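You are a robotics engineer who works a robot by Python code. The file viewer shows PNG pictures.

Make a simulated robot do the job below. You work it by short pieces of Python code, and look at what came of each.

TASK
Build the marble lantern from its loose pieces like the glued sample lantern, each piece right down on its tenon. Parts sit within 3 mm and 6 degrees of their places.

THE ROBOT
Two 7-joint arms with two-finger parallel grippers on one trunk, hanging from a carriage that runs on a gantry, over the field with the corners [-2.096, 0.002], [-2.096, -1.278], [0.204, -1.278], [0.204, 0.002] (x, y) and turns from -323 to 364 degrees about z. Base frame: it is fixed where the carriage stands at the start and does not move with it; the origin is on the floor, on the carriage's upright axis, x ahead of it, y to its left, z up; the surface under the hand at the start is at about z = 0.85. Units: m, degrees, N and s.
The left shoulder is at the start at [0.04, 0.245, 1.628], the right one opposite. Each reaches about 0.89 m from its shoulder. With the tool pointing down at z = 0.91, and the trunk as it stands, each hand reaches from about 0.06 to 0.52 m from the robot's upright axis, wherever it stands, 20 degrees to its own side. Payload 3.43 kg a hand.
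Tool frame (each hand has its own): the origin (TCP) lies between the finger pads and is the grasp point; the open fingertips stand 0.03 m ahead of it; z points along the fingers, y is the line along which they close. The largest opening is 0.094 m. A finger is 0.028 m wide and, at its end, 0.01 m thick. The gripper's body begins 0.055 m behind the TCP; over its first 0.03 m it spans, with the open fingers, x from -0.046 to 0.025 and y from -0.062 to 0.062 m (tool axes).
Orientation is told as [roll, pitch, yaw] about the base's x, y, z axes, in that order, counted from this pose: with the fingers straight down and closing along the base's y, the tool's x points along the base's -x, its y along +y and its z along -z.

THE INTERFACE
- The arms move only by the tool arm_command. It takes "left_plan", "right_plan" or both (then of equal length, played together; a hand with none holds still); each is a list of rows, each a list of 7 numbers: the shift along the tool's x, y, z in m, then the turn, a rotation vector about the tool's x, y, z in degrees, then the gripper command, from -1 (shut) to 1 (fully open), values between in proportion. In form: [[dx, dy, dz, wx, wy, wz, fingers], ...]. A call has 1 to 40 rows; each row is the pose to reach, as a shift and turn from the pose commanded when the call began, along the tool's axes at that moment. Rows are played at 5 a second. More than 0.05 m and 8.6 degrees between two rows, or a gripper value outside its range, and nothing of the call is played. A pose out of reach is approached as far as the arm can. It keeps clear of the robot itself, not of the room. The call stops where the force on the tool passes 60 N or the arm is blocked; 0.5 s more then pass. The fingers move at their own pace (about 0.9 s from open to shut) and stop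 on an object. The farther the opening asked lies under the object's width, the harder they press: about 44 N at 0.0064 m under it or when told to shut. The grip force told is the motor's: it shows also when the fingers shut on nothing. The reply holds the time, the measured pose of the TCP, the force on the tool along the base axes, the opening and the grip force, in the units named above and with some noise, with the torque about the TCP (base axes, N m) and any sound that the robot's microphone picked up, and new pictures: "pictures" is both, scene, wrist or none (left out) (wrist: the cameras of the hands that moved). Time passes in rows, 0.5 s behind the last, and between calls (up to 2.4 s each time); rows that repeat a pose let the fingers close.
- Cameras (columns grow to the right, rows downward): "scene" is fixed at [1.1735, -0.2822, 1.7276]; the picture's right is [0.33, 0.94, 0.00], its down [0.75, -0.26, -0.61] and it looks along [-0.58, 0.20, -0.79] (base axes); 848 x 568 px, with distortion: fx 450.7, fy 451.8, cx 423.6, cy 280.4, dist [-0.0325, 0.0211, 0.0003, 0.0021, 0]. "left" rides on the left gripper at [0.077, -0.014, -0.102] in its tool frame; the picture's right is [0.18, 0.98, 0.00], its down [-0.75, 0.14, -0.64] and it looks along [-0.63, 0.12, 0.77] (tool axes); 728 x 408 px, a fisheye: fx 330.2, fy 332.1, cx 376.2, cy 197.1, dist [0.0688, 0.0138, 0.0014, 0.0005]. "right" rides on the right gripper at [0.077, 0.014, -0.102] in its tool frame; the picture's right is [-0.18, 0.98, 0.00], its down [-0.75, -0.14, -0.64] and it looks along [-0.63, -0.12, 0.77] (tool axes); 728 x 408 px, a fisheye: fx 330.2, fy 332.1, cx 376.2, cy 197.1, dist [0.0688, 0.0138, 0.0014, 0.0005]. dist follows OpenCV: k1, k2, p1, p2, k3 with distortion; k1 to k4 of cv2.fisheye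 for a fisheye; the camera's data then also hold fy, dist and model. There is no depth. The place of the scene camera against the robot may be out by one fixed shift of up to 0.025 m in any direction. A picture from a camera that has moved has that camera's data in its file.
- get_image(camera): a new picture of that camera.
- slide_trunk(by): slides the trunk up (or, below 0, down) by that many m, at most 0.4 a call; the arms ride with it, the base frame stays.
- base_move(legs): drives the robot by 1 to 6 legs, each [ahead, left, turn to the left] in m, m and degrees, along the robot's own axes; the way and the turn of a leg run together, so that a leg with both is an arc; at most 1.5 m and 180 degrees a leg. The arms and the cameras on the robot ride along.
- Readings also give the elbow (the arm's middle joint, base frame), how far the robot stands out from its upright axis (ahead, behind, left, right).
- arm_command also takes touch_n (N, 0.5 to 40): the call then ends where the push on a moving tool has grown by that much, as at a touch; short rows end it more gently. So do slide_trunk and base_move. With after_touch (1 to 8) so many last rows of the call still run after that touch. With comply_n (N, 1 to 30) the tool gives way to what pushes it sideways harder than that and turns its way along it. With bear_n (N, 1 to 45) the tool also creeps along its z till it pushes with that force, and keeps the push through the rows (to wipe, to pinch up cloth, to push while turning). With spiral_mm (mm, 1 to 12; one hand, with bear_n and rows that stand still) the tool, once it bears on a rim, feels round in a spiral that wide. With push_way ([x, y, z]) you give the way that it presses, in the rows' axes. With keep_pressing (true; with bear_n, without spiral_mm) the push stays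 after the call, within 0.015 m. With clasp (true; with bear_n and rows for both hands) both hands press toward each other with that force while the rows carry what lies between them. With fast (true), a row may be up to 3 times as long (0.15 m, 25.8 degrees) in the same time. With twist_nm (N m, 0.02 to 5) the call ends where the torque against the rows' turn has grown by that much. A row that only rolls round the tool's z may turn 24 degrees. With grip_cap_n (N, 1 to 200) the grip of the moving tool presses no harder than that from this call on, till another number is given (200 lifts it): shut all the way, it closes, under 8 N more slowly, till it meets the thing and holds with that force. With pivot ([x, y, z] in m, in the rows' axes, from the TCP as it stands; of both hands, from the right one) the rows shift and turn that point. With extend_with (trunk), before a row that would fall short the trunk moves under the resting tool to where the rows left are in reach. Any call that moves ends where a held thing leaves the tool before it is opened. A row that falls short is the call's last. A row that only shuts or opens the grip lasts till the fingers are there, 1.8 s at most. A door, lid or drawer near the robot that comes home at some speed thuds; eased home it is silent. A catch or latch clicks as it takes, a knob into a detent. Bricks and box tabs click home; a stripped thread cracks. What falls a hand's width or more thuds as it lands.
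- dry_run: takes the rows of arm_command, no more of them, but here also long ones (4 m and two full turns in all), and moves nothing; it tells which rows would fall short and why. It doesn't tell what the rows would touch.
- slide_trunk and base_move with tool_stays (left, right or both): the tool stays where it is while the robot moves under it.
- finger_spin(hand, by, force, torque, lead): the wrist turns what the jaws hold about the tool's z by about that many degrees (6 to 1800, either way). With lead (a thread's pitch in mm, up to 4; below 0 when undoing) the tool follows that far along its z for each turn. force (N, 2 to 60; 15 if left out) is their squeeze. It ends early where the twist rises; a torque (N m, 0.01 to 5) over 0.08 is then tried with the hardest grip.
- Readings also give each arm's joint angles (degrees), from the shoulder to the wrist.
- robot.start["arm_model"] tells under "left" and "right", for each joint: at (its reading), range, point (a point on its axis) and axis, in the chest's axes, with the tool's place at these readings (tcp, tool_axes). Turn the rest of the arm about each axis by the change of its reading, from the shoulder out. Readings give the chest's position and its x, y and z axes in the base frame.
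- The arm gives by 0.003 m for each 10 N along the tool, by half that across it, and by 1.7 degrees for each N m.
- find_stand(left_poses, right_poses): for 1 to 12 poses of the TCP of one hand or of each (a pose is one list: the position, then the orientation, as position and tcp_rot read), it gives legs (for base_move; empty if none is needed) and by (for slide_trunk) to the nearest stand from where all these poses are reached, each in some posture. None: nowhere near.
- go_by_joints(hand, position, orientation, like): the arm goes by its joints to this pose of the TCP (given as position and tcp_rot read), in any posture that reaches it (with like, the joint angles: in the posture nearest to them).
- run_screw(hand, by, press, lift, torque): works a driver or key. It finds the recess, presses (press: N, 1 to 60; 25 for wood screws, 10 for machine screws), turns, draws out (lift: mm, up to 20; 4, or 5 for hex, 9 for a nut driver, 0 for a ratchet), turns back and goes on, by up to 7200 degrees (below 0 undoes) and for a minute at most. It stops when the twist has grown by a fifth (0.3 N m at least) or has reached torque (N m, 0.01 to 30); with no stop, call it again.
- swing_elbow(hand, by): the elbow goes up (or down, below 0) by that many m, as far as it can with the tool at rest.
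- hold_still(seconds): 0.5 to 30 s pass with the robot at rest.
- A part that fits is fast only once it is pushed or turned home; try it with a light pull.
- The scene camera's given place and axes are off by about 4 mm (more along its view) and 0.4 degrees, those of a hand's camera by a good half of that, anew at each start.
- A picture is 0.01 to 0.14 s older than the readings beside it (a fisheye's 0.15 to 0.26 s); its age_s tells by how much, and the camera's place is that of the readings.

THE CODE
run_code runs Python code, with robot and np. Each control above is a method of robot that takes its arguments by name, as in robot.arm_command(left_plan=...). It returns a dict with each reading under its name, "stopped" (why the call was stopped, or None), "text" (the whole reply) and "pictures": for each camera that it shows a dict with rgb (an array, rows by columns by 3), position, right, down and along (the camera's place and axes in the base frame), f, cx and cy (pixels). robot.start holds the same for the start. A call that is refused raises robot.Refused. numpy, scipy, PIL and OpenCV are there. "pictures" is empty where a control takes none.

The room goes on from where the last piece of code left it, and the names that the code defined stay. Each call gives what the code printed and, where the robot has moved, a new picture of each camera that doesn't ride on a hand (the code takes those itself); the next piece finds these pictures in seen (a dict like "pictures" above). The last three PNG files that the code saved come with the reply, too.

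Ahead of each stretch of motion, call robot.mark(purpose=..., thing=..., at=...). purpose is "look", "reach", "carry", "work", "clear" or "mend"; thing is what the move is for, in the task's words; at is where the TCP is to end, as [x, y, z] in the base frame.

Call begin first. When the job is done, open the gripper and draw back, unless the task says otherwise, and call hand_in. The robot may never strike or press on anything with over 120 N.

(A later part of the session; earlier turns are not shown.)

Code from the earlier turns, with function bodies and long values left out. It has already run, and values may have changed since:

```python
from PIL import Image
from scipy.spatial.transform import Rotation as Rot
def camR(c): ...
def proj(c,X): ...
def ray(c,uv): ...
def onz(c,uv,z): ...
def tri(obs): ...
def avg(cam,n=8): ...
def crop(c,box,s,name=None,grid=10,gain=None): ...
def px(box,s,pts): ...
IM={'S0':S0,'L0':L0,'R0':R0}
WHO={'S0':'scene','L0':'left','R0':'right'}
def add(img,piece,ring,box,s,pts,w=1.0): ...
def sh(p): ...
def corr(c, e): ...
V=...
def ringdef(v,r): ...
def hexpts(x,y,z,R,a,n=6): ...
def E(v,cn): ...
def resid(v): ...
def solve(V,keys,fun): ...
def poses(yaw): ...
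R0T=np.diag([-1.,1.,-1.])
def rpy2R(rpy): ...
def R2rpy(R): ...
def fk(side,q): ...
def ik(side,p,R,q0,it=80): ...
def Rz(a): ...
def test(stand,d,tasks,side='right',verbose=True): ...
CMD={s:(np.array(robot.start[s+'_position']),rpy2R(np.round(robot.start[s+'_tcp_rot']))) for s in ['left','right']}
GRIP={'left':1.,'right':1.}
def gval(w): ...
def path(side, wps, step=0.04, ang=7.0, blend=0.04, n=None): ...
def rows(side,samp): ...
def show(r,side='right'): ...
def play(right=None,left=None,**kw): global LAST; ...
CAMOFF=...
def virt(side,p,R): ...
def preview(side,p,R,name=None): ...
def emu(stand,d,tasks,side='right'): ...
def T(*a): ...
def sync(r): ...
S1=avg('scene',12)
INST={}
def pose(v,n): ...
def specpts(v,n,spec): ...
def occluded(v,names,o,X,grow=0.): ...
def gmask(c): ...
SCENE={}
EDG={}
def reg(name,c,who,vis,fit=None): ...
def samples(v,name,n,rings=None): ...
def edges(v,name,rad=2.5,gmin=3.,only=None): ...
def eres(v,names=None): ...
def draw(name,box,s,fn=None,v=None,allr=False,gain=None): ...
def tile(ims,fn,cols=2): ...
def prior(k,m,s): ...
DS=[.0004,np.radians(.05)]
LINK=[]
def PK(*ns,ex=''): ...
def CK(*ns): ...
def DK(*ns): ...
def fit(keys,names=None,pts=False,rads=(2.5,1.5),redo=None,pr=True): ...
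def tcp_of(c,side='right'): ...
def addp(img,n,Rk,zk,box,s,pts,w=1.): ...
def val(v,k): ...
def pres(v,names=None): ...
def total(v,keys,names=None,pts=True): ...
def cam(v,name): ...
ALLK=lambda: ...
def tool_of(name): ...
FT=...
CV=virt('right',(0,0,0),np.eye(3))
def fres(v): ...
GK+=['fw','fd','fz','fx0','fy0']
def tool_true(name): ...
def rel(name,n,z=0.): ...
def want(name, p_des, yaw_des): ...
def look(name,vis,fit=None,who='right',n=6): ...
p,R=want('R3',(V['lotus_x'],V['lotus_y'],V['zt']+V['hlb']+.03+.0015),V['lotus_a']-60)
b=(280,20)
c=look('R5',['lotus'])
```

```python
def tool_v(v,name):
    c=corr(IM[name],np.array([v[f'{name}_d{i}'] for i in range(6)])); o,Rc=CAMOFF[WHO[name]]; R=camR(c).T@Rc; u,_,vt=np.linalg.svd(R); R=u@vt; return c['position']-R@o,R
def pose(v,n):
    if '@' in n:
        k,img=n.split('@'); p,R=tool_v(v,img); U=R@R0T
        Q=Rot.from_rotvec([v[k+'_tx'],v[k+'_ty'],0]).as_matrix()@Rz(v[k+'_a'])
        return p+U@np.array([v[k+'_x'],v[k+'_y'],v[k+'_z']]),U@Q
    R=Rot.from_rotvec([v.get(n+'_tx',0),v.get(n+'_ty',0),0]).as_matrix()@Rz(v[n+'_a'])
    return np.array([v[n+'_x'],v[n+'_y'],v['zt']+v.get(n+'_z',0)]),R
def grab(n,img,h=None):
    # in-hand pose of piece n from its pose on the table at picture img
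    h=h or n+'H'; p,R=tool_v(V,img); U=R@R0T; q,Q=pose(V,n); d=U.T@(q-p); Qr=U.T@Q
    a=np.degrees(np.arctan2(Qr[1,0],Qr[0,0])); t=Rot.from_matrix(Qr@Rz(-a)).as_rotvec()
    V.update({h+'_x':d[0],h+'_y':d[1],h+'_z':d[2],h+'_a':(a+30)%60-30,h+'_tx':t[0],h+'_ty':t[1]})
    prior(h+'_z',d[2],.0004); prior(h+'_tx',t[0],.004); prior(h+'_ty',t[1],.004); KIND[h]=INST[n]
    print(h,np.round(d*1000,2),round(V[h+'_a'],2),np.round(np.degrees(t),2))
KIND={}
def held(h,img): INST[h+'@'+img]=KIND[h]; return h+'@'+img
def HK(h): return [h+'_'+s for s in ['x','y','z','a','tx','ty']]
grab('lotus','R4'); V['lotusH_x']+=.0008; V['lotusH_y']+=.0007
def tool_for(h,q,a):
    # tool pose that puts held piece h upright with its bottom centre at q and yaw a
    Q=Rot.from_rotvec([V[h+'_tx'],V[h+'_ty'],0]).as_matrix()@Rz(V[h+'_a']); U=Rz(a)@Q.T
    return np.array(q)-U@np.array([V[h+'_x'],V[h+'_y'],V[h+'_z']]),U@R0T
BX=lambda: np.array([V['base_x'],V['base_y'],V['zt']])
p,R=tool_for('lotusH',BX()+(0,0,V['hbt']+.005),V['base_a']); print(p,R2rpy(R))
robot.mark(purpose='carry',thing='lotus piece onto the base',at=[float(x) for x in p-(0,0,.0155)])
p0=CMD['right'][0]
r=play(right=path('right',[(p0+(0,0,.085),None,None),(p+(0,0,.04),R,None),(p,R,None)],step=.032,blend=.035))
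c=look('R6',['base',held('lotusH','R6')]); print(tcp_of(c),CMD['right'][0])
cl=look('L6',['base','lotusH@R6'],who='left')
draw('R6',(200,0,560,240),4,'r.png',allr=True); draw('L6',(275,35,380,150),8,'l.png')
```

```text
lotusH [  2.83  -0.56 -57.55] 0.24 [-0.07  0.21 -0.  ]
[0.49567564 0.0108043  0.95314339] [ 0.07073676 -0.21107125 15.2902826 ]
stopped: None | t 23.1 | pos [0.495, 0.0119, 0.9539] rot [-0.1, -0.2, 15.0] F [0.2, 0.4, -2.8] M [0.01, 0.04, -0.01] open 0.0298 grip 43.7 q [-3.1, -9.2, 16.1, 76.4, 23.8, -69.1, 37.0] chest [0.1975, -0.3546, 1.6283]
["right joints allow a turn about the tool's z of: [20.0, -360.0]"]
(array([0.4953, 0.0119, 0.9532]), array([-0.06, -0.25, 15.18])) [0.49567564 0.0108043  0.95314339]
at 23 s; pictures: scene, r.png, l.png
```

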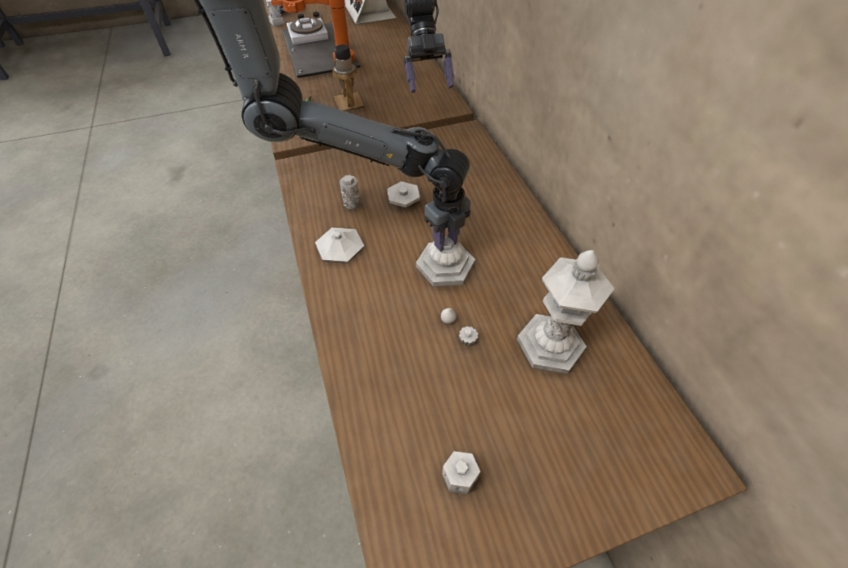

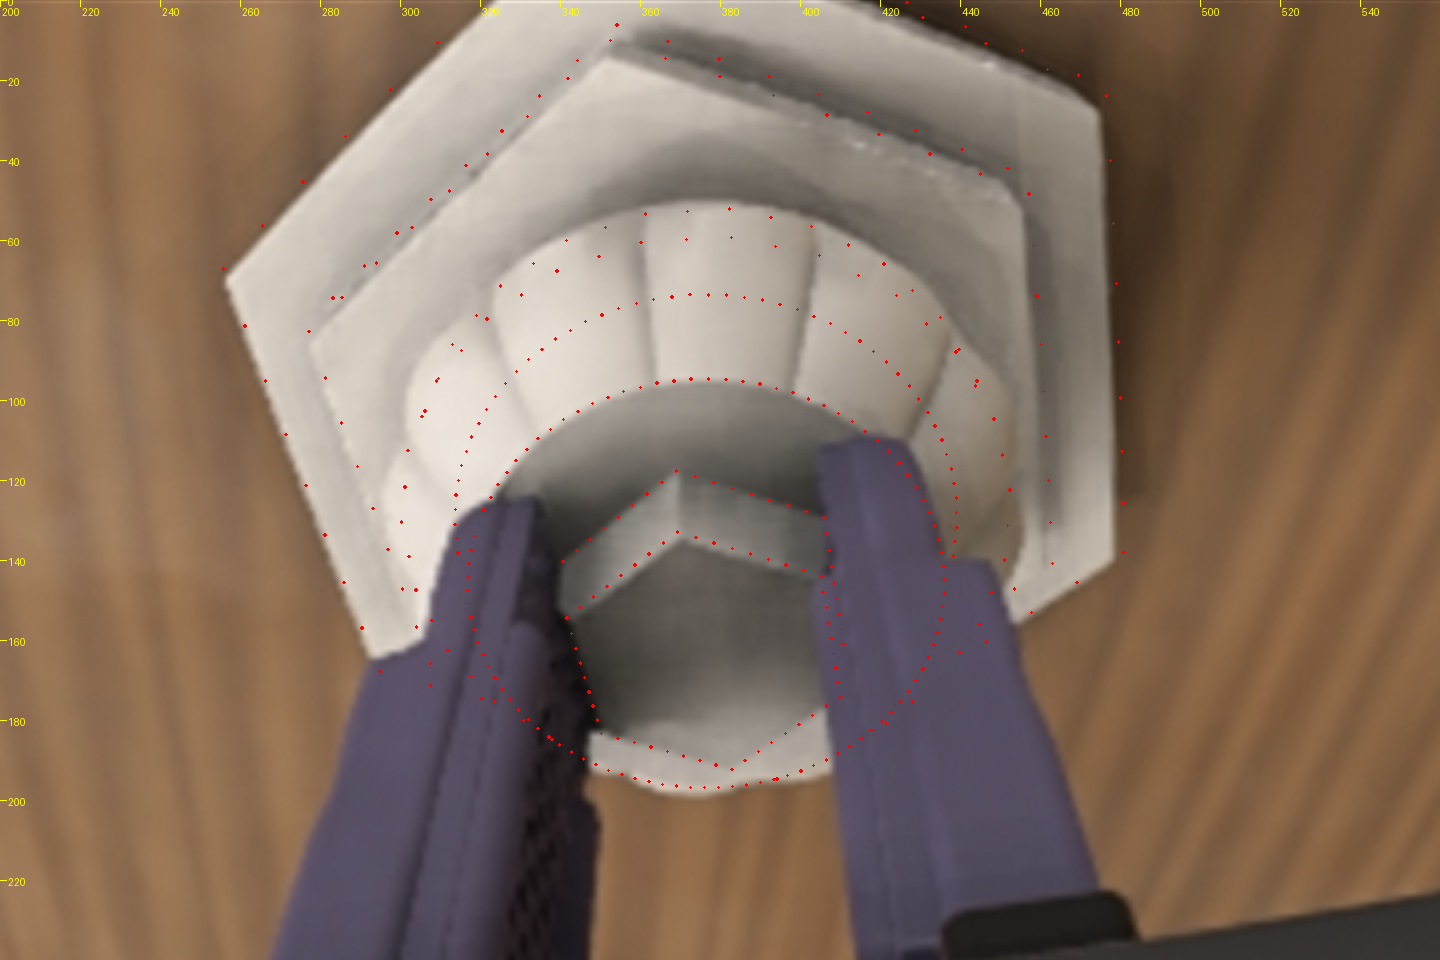

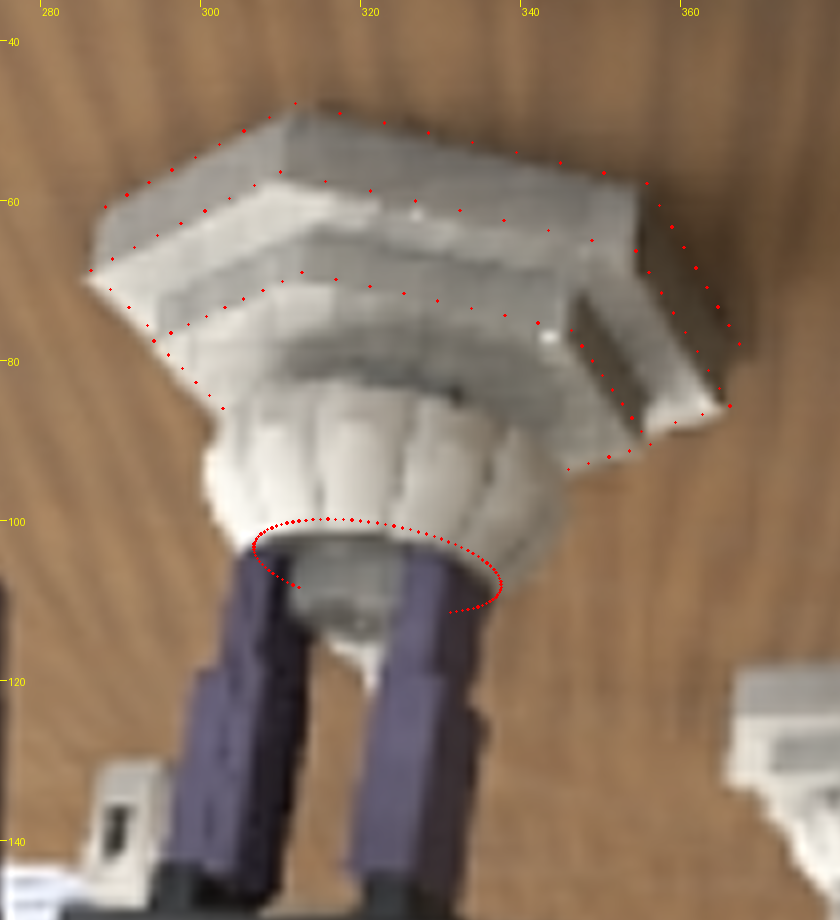

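```python
b=(200,0)
addp('R6','lotusH@R6','Rltc','hlt',b,4,[(682,540),(728,770),(572,622)],.6)
addp('R6','lotusH@R6','Rlt0','hlb',b,4,[(678,474)],.5)
SCENE.pop('R5'); SCENE['L6']=(['base','lotusH@R6'],['base'])
GK=[k for k in GK if k!='Rlt']; V['Rlt']=.0165
def offs(n,m,zn=0.,zm=0.):
    q,Q=pose(V,n); t,Tm=pose(V,m); an=np.degrees(np.arctan2(Q[1,0],Q[0,0])); am=np.degrees(np.arctan2(Tm[1,0],Tm[0,0]))
    return np.round((q+Q@[0,0,zn]-t-Tm@[0,0,zm])*1000,2),round((an-am+30)%60-30,2),np.round(np.degrees(Q[:2,2]),2)
sd=fit(ALLK()+PK('sample','base','lotus','plat','fire','roof')+HK('lotusH'),pts=True,rads=(4,2.5,1.5))
print(offs('lotusH@R6','base',0,V['hbt']))
print({n:np.round([V[k]*1000 for k in DK(n)],2) for n in SCENE if WHO[n]!='scene'})
draw('R6',(240,0,500,210),6,'r.png')
```

```text
{'zt': (848.78, 0.73), 'Rb1': (75.34, 0.17), 'hb1': (16.29, 0.24), 'Rb2': (58.11, 0.14), 'hb2': (30.4, 0.24), 'Rbt': (18.6, 0.12), 'hbt': (40.91, 0.34), 'Rpl': (49.96, 0.26), 'zplb': (156.22, 0.61), 'tpl': (9.87, 0.51), 'Rrf': (65.35, 0.22), 'zrfb': (219.92, 0.61), 'trf': (7.62, 0.32), 'ztip': (317.44, 1.21), 'hpl': (29.96, 2.13), 'hplt': (40.43, 2.13), 'Rplt': (12.28, 1.76), 'Rfb': (33.32, 0.3), 'hfb': (48.98, 1.74), 'Rft': (11.34, 0.71), 'hft': (59.45, 1.8), 'hlt': (38.91, 0.89), 'hlb': (27.49, 0.98), 'Rrt': (10.0, 0.77), 'hrt': (46.34, 0.62), 'hru': (36.12, 1.16), 'Rltc': (15.64, 0.16), 'Rlt0': (17.63, 0.21), 'Rlf': (28.29, 0.26), 'fw': (977.97, 10.25), 'fd': (0.78, 0.23), 'fz': (30.15, 0.56), 'fx0': (0.17, 0.48), 'fy0': (-0.01, 0.29), 'pre_x': (-0.46, 0.92), 'pre_y': (-0.25, 1.42), 'pre_a': (0.13, 0.12), 'scene_e0': (0.94, 2.29), 'scene_e1': (-3.84, 2.45), 'scene_e2': (-8.25, 2.27), 'scene_e3': (0.69, 2.13), 'scene_e4': (-2.1, 2.09), 'scene_e5': (5.34, 1.98), 'left_e0': (0.2, 1.11),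 'left_e1': (-1.65, 1.23), 'left_e2': (-1.02, 1.23), 'left_e3': (-2.23, 1.8), 'left_e4': (-0.71, 1.67), 'left_e5': (-3.56, 1.6), 'right_e0': (1.06, 0.41), 'right_e1': (0.15, 0.58), 'right_e2': (-0.52, 0.81), 'right_e3': (-3.48, 1.64), 'right_e4': (-0.81, 1.72), 'right_e5': (1.87, 1.52), 'sample_x': (793.22, 1.09), 'sample_y': (153.85, 0.87), 'sample_a': (60.39, 0.18), 'base_x': (500.41, 0.8), 'base_y': (11.79, 0.63), 'base_a': (15.47, 0.14), 'lotus_x': (837.4, 0.99), 'lotus_y': (-151.45, 0.7), 'lotus_a': (57.83, 0.28), 'plat_x': (238.38, 2.63), 'plat_y': (-17.23, 1.26), 'plat_a': (50.15, 1.95), 'fire_x': (987.57, 1.25), 'fire_y': (-142.98, 0.87), 'fire_a': (63.31, 1.04), 'roof_x': (349.15, 0.98), 'roof_y': (-229.27, 0.86), 'roof_a': (6.12, 0.67), 'lotusH_x': (4.12, 0.88), 'lotusH_y': (0.04, 0.39), 'lotusH_z': (-57.44, 0.39), 'lotusH_a': (-0.81, 0.63), 'lotusH_tx': (-1.68, 3.89), 'lotusH_ty': (2.71, 3.79)}
rms px {'S1': 0.34, 'R0': 0.2, 'R2': 0.23, 'L2': 0.27, 'R3': 0.25, 'R4': 0.59, 'R6': 0.26, 'L6': 0.27}
(array([-2.03,  1.5 ,  6.67]), np.float64(-1.1), array([-0.13,  0.11]))
{'R0': array([-0.2 , -0.54,  0.07, -0.44,  0.29, -0.13]), 'R2': array([-0.29,  0.6 ,  0.81,  0.23,  0.31, -0.06]), 'L2': array([-0.71, -0.46,  0.47, -0.17,  0.7 , -0.44]), 'L0': array([ 0.05,  0.86, -0.35,  0.59, -0.24,  0.45]), 'R3': array([-0.62,  0.29, -0.97,  0.18, -0.12, -0.  ]), 'R4': array([ 0.86, -0.07,  0.58, -0.06, -0.15,  0.03]), 'R6': array([ 0.34, -0.46, -1.22, -0.08, -0.25, -0.1 ]), 'L6': array([ 0.69, -0.6 , -0.27, -0.5 , -0.46, -0.14])}
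at 23 s; pictures: r.png
```

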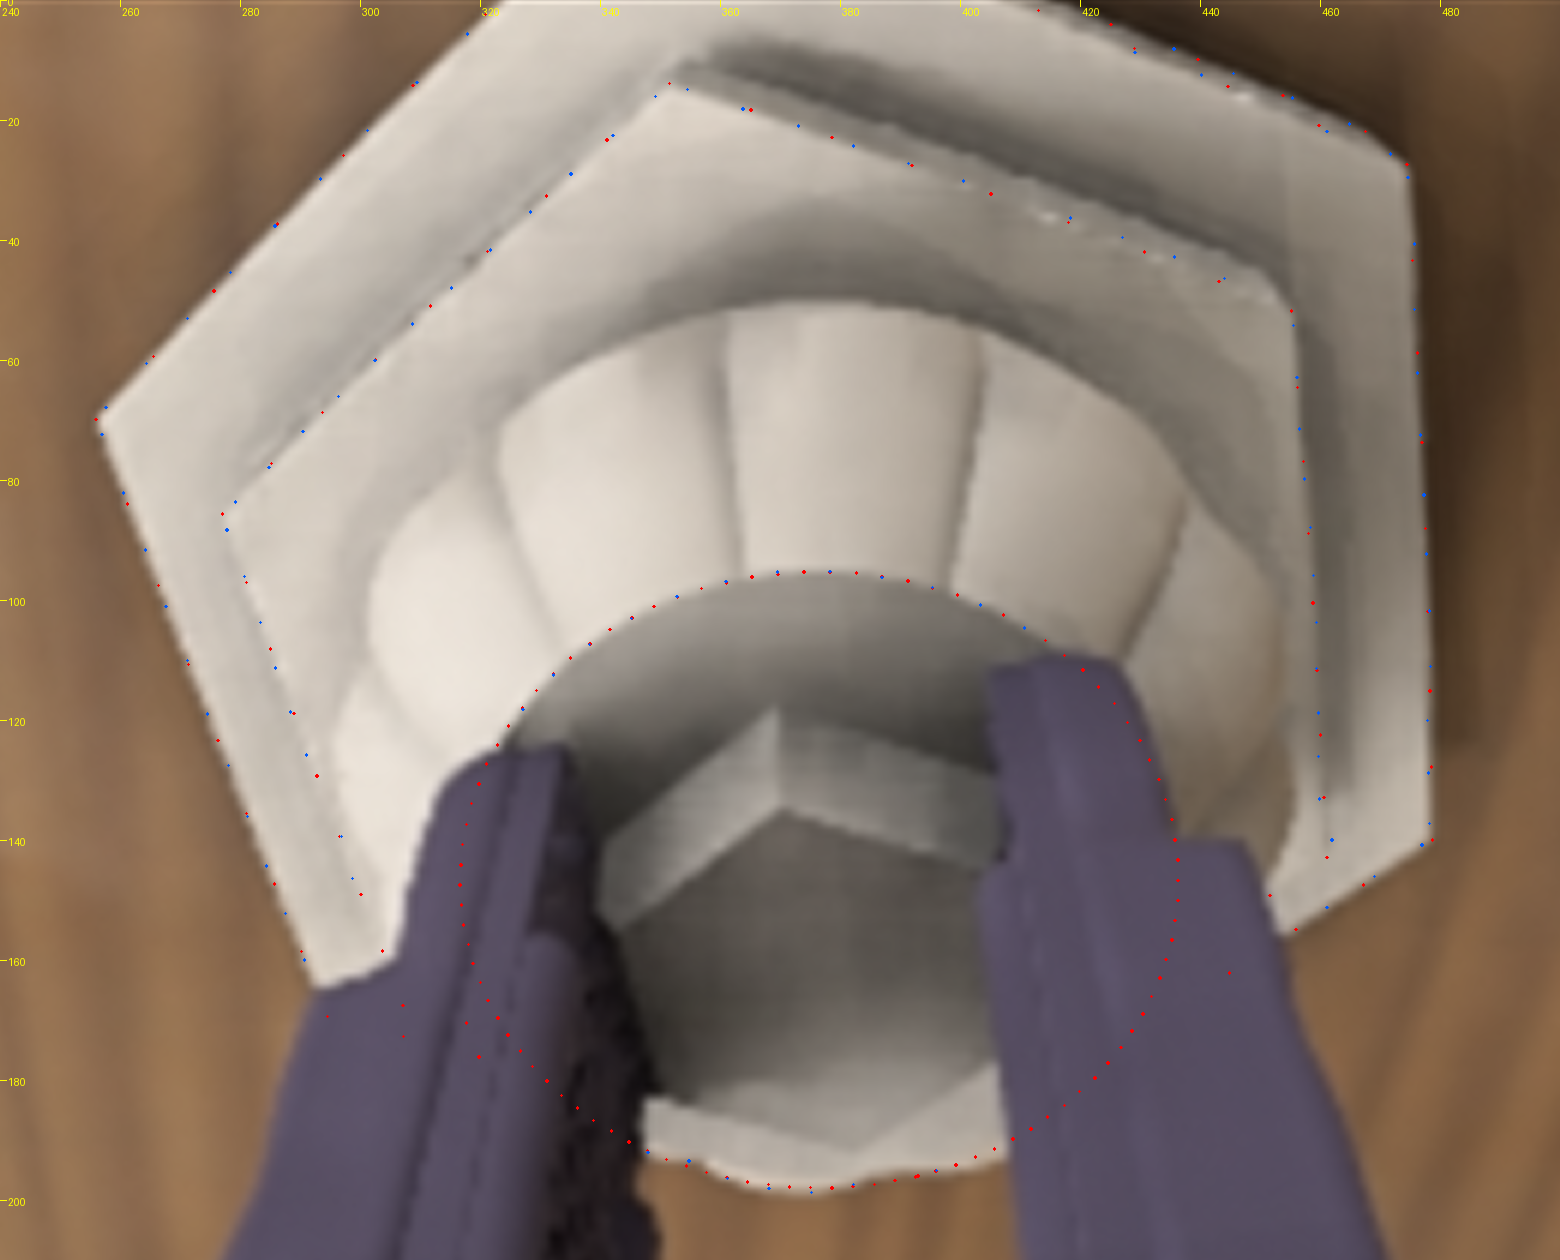

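```python
def shifted(dp,dyaw=0.,tilt=(0,0)):
    p,R=CMD['right']; return p+np.array(dp)/1000., Rot.from_rotvec([tilt[0],tilt[1],dyaw],degrees=True).as_matrix()@R
p,R=shifted((2.0,-1.5,-4.5),.6)
r=play(right=path('right',[(p,R,None)],n=2))
c=look('R7',['base',held('lotusH','R7')]); print(tcp_of(c),CMD['right'][0])
sd=fit(DK('R7'),names=['R7'],rads=(4,2.5,1.5))
print(offs('lotusH@R7','base',0,V['hbt']))
```

```text
stopped: None | t 23.8 | pos [0.4981, 0.0085, 0.9486] rot [0.1, -0.2, 15.7] F [0.5, 0.5, -3.3] M [-0.01, 0.0, -0.02] open 0.0298 grip 44.0 q [-2.9, -9.3, 17.1, 75.6, 22.7, -68.4, 36.7] chest [0.1976, -0.3546, 1.6283]
["right joints allow a turn about the tool's z of: [20.0, -360.0]"]
(array([0.4983, 0.0095, 0.9493]), array([-0.06, -0.21, 15.61])) [0.49767564 0.0093043  0.94864339]
{}
rms px {'R7': 0.47}
(array([-0.4 , -0.07,  1.88]), np.float64(-0.67), array([-0.07,  0.11]))
at 24 s; pictures: scene
```

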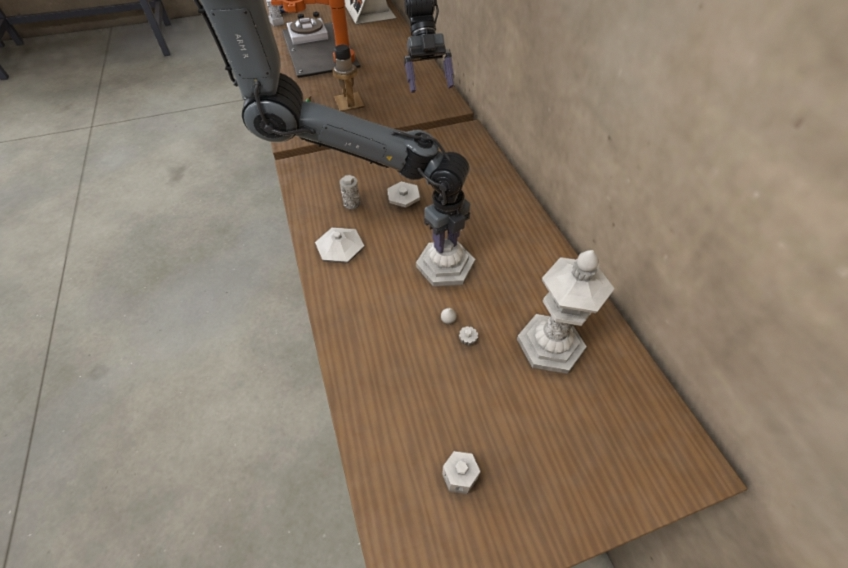

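```python
def lower(dxy,dz,touch=6.,step=2.,dyaw=0.):
    p0,R0_=CMD['right']; n=int(np.ceil(dz/step)); R=Rz(dyaw)@R0_
    sm=[(p0+np.array([dxy[0],dxy[1],-dz*(i+1)/n])/1000.,R,GRIP['right']) for i in range(n)]
    r=play(right=sm,touch_n=touch); print('went down mm',round((p0[2]-r['right_position'][2])*1000,1)); return r
r=lower((.4,.05),15.5,dyaw=.2)
c=look('R8',['base',held('lotusH','R8')]); print(tcp_of(c),CMD['right'][0])
sd=fit(DK('R8'),names=['R8'],rads=(4,2.5,1.5))
print(offs('lotusH@R8','base',0,V['hb2']))
cl=avg('left',4)
draw('R8',(240,0,500,210),4,'r.png'); crop(cl,(275,35,380,150),8,'l.png')
```

```text
stopped: stopped in row 6 (right hand): the force on the tool changed by as much as was asked; the commanded pose now lies on the row's line, as far along as the tool got | t 25.6 | pos [0.4966, 0.0104, 0.9414] rot [0.1, -0.3, 16.1] F [0.5, -0.1, -3.0] M [-0.01, 0.0, -0.01] open 0.0298 grip 44.4 q [-2.3, -9.3, 17.7, 73.6, 21.8, -66.9, 36.6] chest [0.1976, -0.3545, 1.6282]
["right joints allow a turn about the tool's z of: [10.0, -360.0]", "stopped in row 6 (right hand): the force on the tool changed by as much as was asked; the commanded pose now lies on the row's line, as far along as the tool got"]
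went down mm 7.2
(array([0.498 , 0.0084, 0.9422]), array([-0.06, -0.28, 16.12])) [0.4966 0.0104 0.9414]
{}
rms px {'R8': 0.5}
(array([ 0.69, -1.47,  8.58]), np.float64(-0.14), array([-0.17,  0.09]))
at 26 s; pictures: scene, r.png, l.png
```

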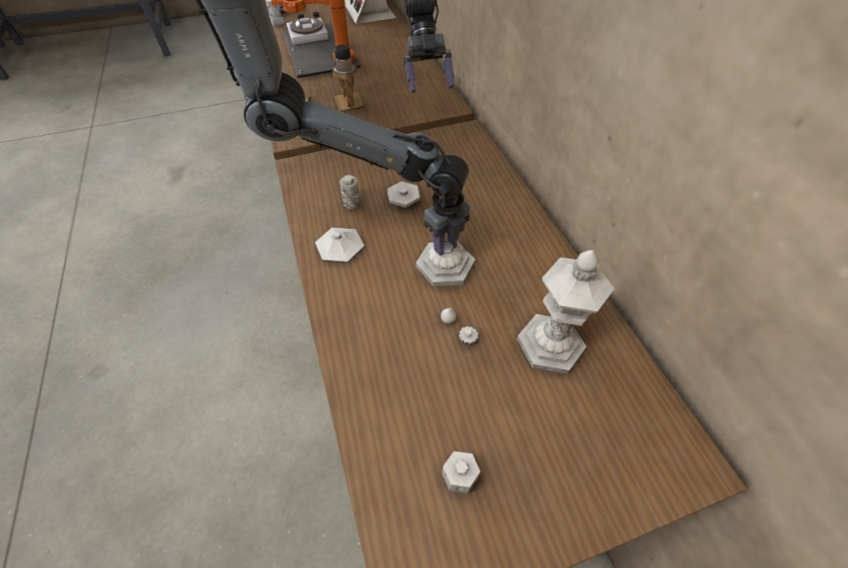

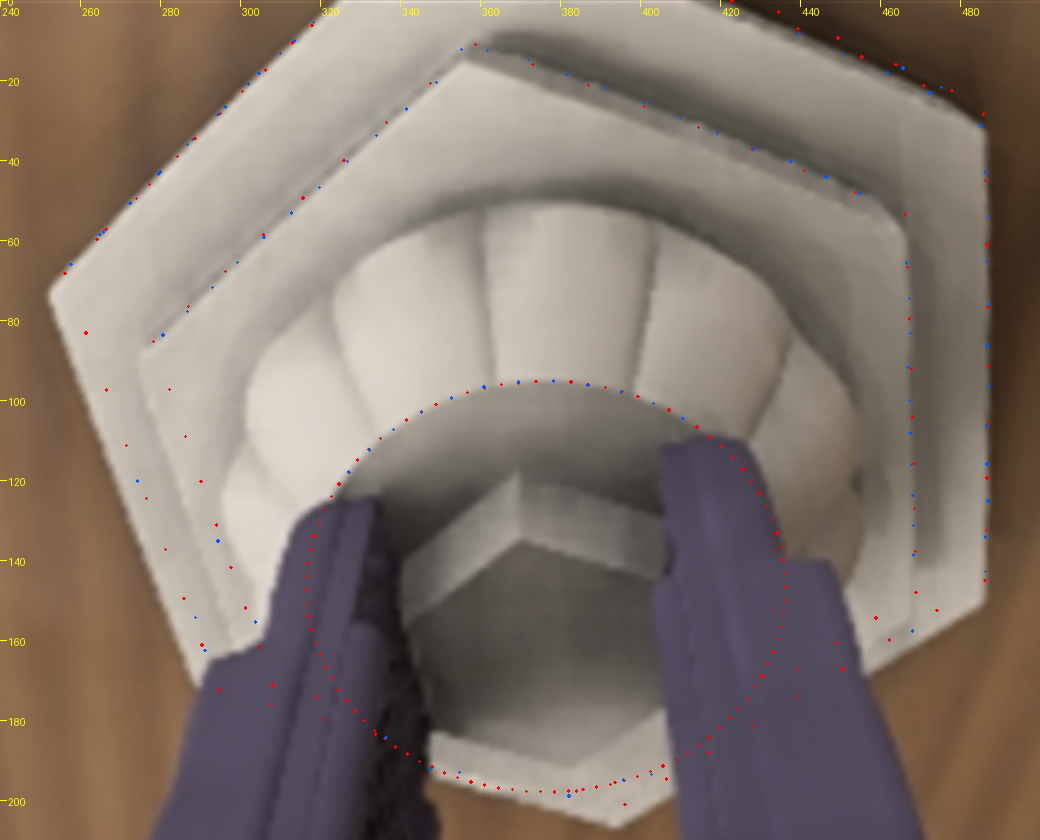

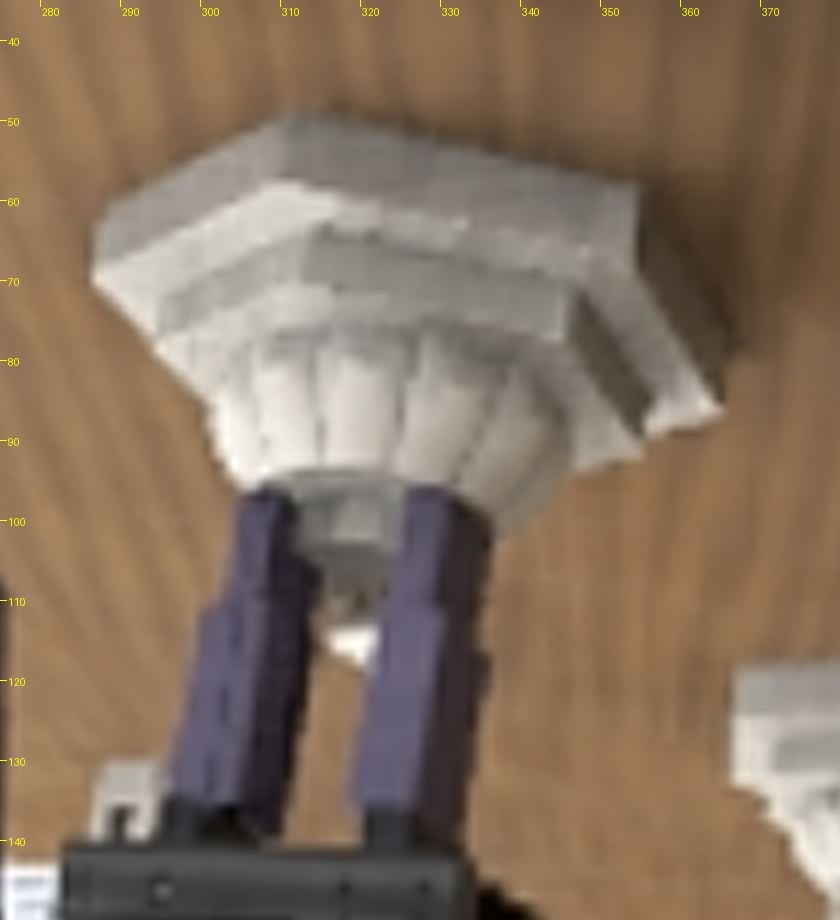

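```python
b=(240,0)
addp('R8','base','Rb1','hb1',b,4,[(48,293),(987,602),(985,128),(617,829)])
addp('R8','base','Rb2','hb2',b,4,[(466,60),(140,355),(905,235)],.7)
for k in DK('R8'): V[k]=0.
for k in list(EDG):
    if k[0]=='R8': EDG.pop(k)
DS_=list(DS); DS[0]=.003
keys=DK('R8'); solve(V,keys,lambda v:np.r_[pres(v,['R8']),[v[k]/DS[int(k[-1])//3] for k in keys]])
print(np.round(pres(V,['R8'])*.4,1),np.round([V[k]*1000 for k in DK('R8')],2))
sd=fit(DK('R8'),names=['R8'],rads=(2.5,1.5)); DS[:]=DS_
print(offs('lotusH@R8','base',0,V['hb2']),np.round([V[k]*1000 for k in DK('R8')],2))
S8=avg('scene',6)
tile([draw('R8',(240,0,500,210),4),draw('R7',(240,0,500,210),4)],'r.png')
def diffim(a,b,box,s):
    A=np.array(crop(a,box,s,grid=0).convert('L')); B_=np.array(crop(b,box,s,grid=0).convert('L')); return Image.fromarray(np.dstack([A,B_,B_]))
tile([diffim(IM['L6'],cl,(275,35,380,150),8),diffim(S1,S8,(405,220,485,295),11)],'l.png')
```

```text
[ 0.1 -0.2 -0.3 -0.   0.2  0.2  0.7 -0.4 -0.3 -0.  -0.5  1.3  0.  -0.4] [ 1.9  -2.84  0.25 -0.23 -0.26  0.33]
{}
rms px {'R8': 0.27}
(array([-0.34, -0.29,  3.29]), np.float64(-0.12), array([-0.16,  0.1 ])) [ 2.03 -2.95  0.5  -0.14 -0.64  0.37]
at 26 s; pictures: l.png
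```

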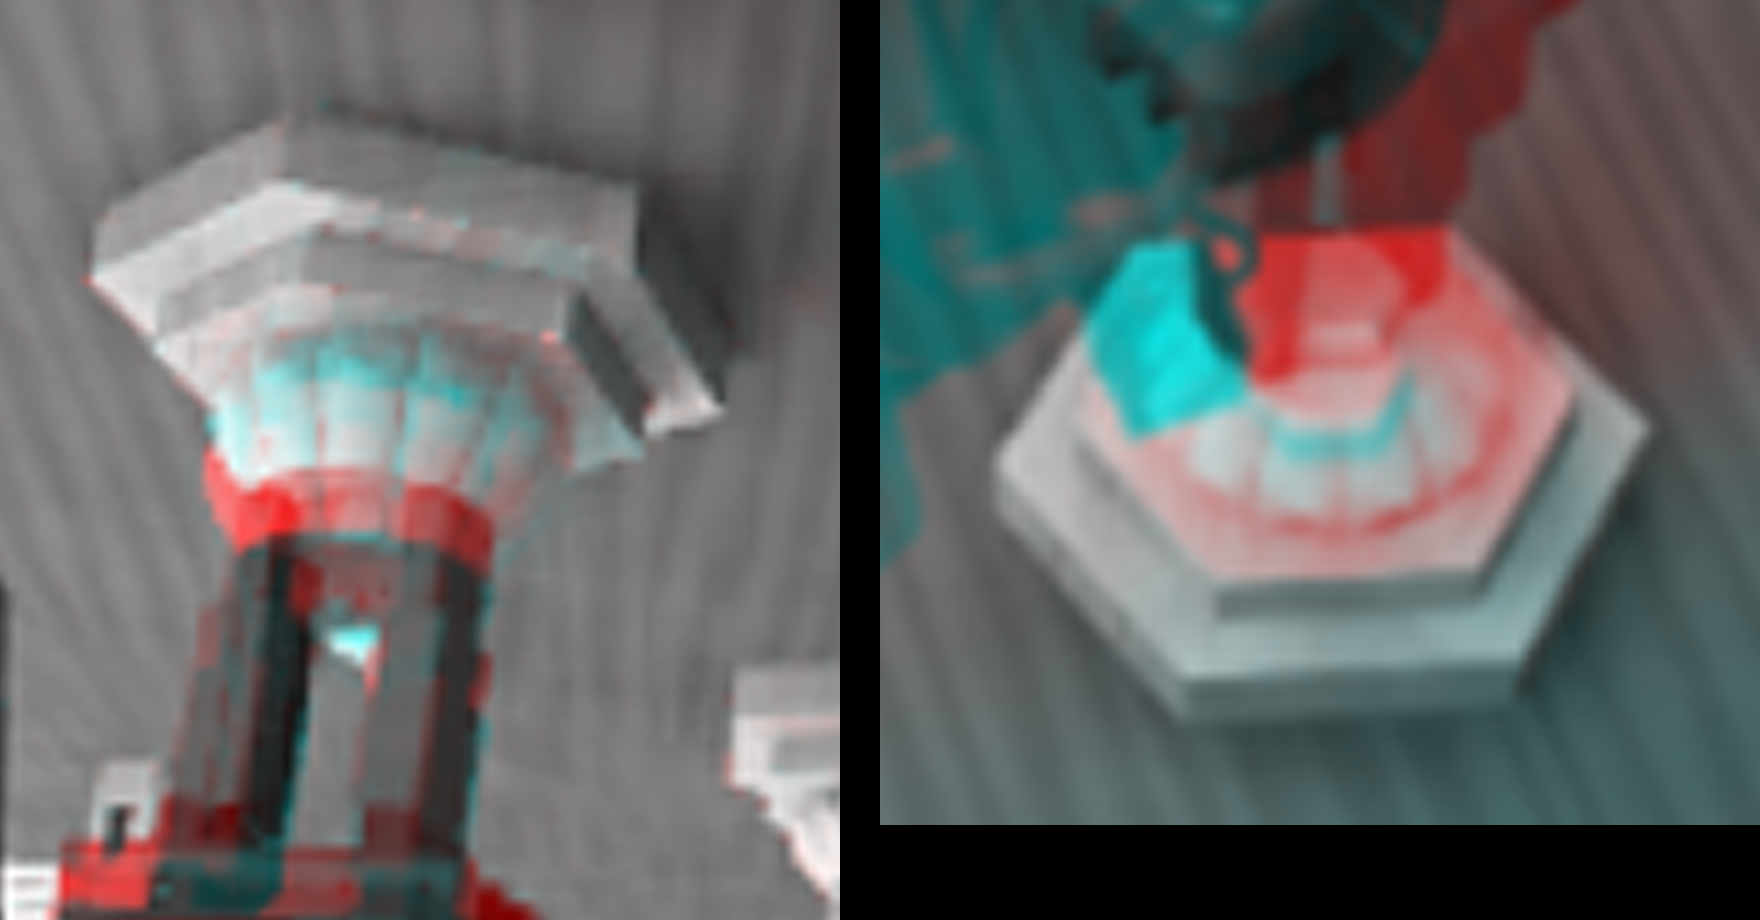

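```python
def locate(name,wide=True):
    # pose of one picture from the known pieces, with several starts
    keys=DK(name); best=None; d0=DS[0]; DS[0]=.002
    for st in ([(0,0,0),(2,0,0),(-2,0,0),(0,2,0),(0,-2,0),(0,0,3),(0,0,-3),(2,-2,0),(-2,-2,0),(2,2,0),(-2,2,0)] if wide else [(0,0,0)]):
        for k,x in zip(keys,list(st)+[0,0,0]): V[k]=x/1000
        for rad in (4,2.5,1.5):
            edges(V,name,rad); solve(V,keys,lambda v:np.r_[eres(v,[name])*.6,pres(v,[name]),[v[k]/DS[int(k[-1])//3] for k in keys]])
        e=eres(V,[name]); w=np.concatenate([EDG[k][3] for k in EDG if k[0]==name]); sc=(w*np.exp(-.5*(e/w*.4/.5)**2)).sum()
        if best is None or sc>best[0]: best=(sc,[V[k] for k in keys])
    V.update(zip(keys,best[1])); edges(V,name,1.5); DS[0]=d0
    print(name,'score',round(best[0],1),'d',np.round(np.array(best[1])*1000,2))
c=look('R9',['base',held('lotusH','R9')]); print(tcp_of(c),c['age_s']); locate('R9'); print(offs('lotusH@R9','base',0,V['hb2']))
def press(dz,n=3,hold=3,dxy=(0,0),**kw):
    p0,R=CMD['right']; sm=[(p0+np.array([dxy[0],dxy[1],-dz*min(1,(i+1)/n)])/1000.,R,GRIP['right']) for i in range(n+hold)]
    return play(right=sm,**kw)
r=press(5.)
c=look('R10',['base',held('lotusH','R10')]); print(tcp_of(c),c['age_s']); locate('R10'); print(offs('lotusH@R10','base',0,V['hb2']))
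cl=avg('left',4)
tile([draw('R9',(240,0,500,210),3.5),draw('R10',(240,0,500,210),3.5)],'r.png'); crop(cl,(275,35,380,150),8,'l.png')
```

```text
(array([0.498 , 0.0084, 0.9422]), array([-0.06, -0.28, 16.12])) 0.199
R9 score 101.9 d [ 2.1  -2.99  0.53 -0.02 -0.4  -0.04]
(array([-0.34, -0.25,  3.26]), np.float64(-0.15), array([-0.16,  0.1 ]))
stopped: None | t 26.8 | pos [0.4978, 0.0098, 0.9396] rot [0.1, -0.3, 16.1] F [-2.7, -3.4, 7.3] M [0.05, -0.12, 0.02] open 0.0298 grip 43.8 q [-2.0, -9.3, 17.9, 73.2, 21.7, -66.8, 36.7] chest [0.1975, -0.3547, 1.6283]
["right joints allow a turn about the tool's z of: [10.0, -360.0]"]
(array([0.4985, 0.0109, 0.9407]), array([-0.05, -0.16, 16.18])) 0.191
R10 score 93.1 d [ 0.52 -2.81 -0.17  0.1  -0.36 -0.06]
(array([-0.12,  0.65,  2.45]), np.float64(-0.1), array([-0.05,  0.12]))
at 27 s; pictures: scene, r.png, l.png
```

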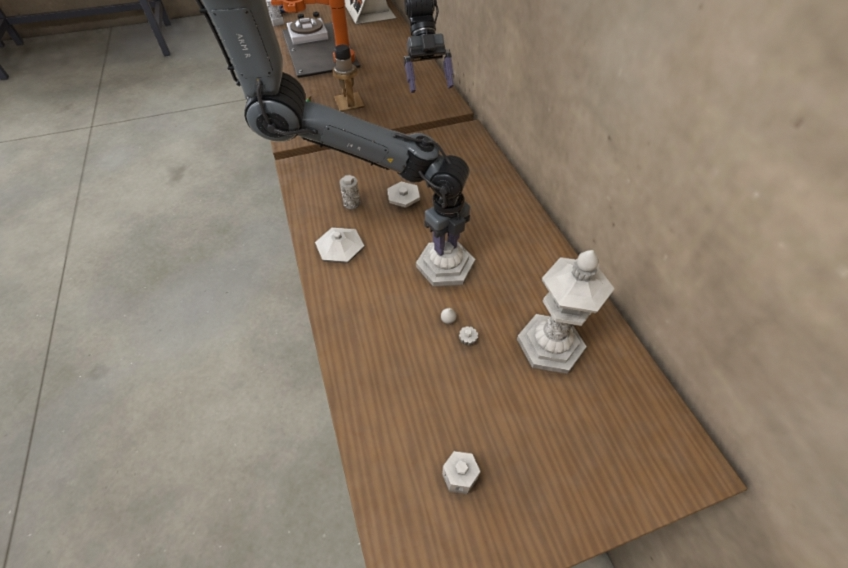

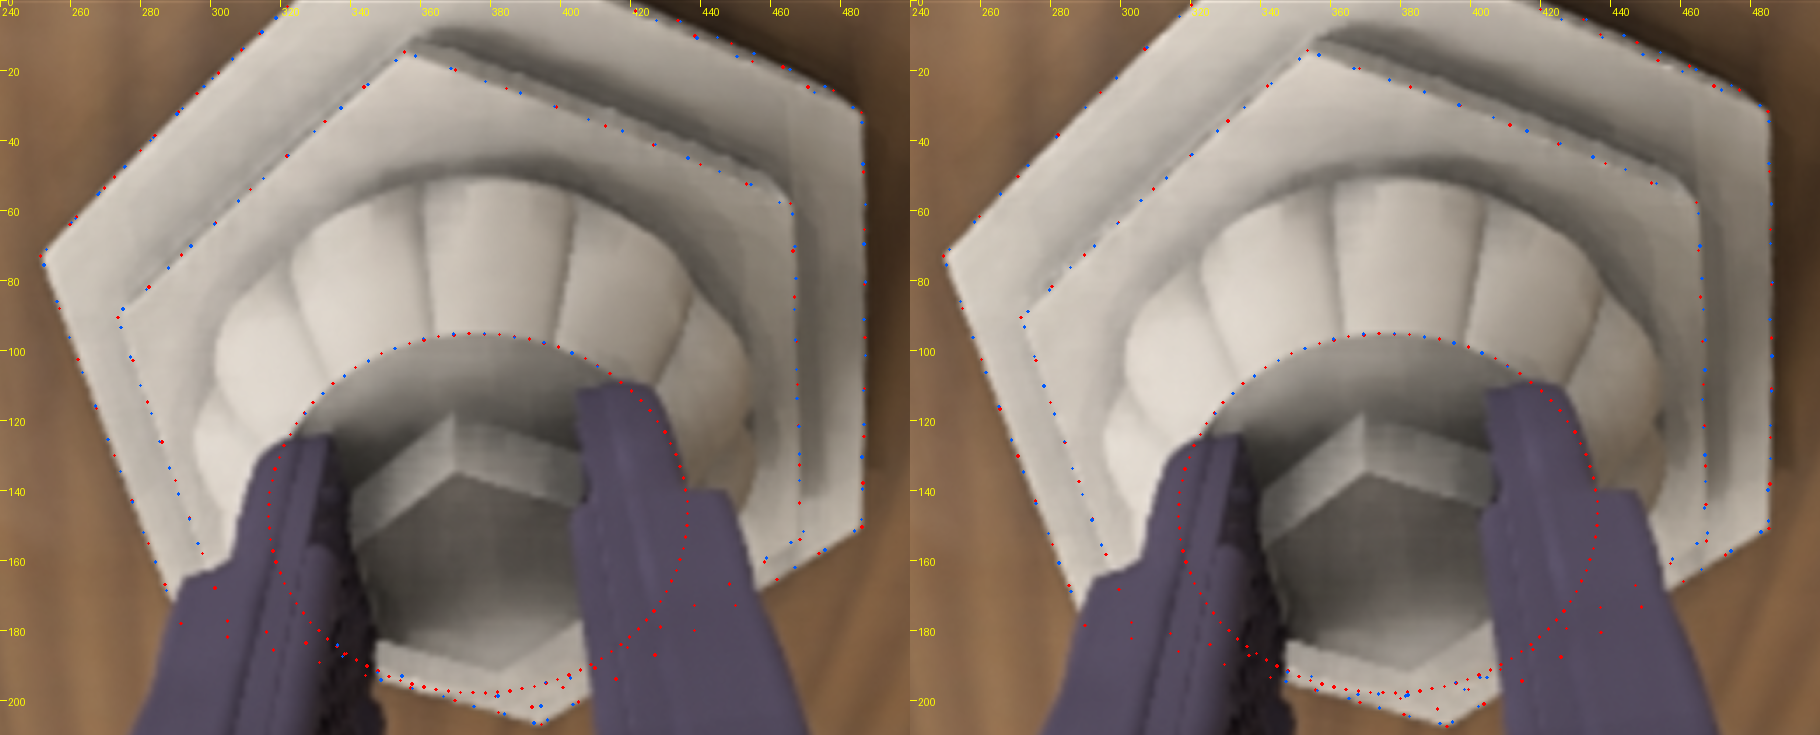

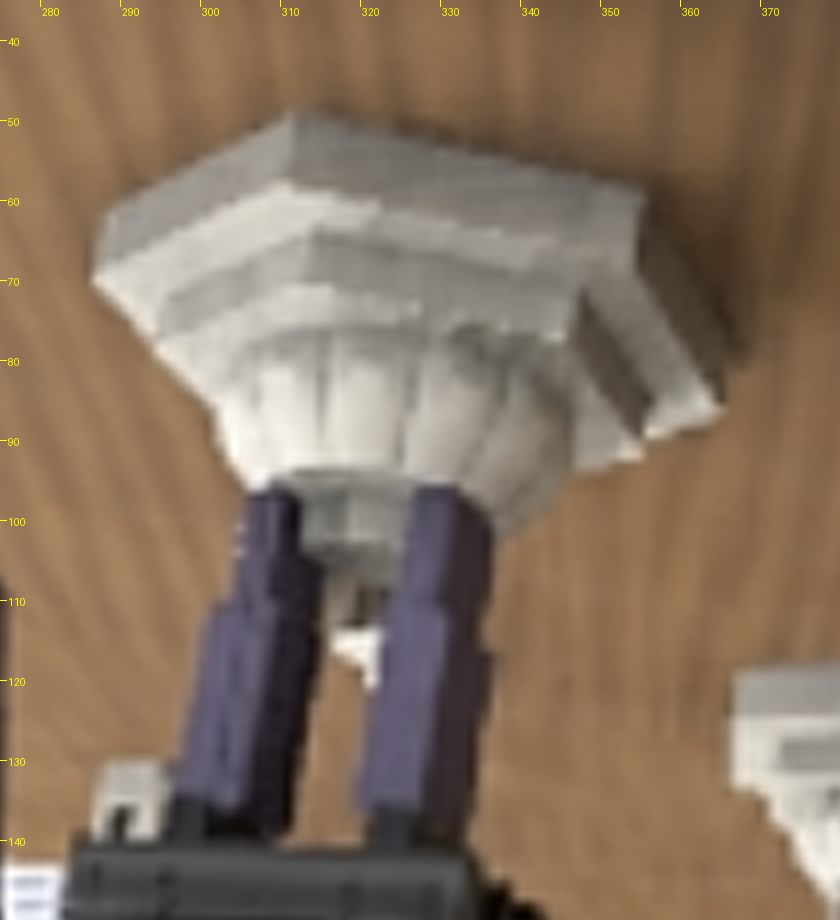

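```python
def release(relief,w,up,step=.02):
    p0,R=CMD['right']; p1=p0+(0,0,relief/1000); g=GRIP['right']
    sm=[(p1,R,g),(p1,R,gval(w))]
    old=CMD['right']; CMD['right']=(p1,R); GRIP['right']=gval(w)
    sm+=path('right',[(p1+np.array(up),R,None)],step=step); CMD['right']=old; GRIP['right']=g
    return play(right=sm)
robot.mark(purpose='clear',thing='lotus piece',at=[float(x) for x in CMD['right'][0]+(0,0,.06)])
r=release(2.5,.07,(0,0,.06))
INST['lotusP']='lotus'; V.update(lotusP_x=V['base_x'],lotusP_y=V['base_y'],lotusP_a=V['base_a'],lotusP_z=V['hb2'])
c=look('R11',['base','lotusP']); print(tcp_of(c),CMD['right'][0]); cl=look('L11',['base','lotusP'],who='left')
locate('R11'); locate('L11',False)
draw('R11',(280,0,480,160),7,'r.png',allr=False); draw('L11',(275,35,380,120),11,'l.png')
```

```text
stopped: None | t 29.1 | pos [0.4982, 0.0104, 1.0021] rot [0.0, -0.3, 16.0] F [-0.5, -0.8, -0.2] M [0.03, -0.03, 0.01] open 0.0699 grip 0.0 q [-6.5, -7.1, 11.3, 87.0, 28.0, -77.6, 35.7] chest [0.1976, -0.3545, 1.6283]
["right joints allow a turn about the tool's z of: [40.0, -360.0]"]
(array([0.4984, 0.0106, 1.    ]), array([ 0.05, -0.23, 16.07])) [0.4966 0.0104 0.9989]
R11 score 88.8 d [ 0.38 -1.03 -0.62 -0.01 -0.68 -0.42]
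L11 score 115.3 d [ 0.19 -2.13  1.64 -0.14 -0.14  0.26]
at 29 s; pictures: scene, r.png, l.png
```

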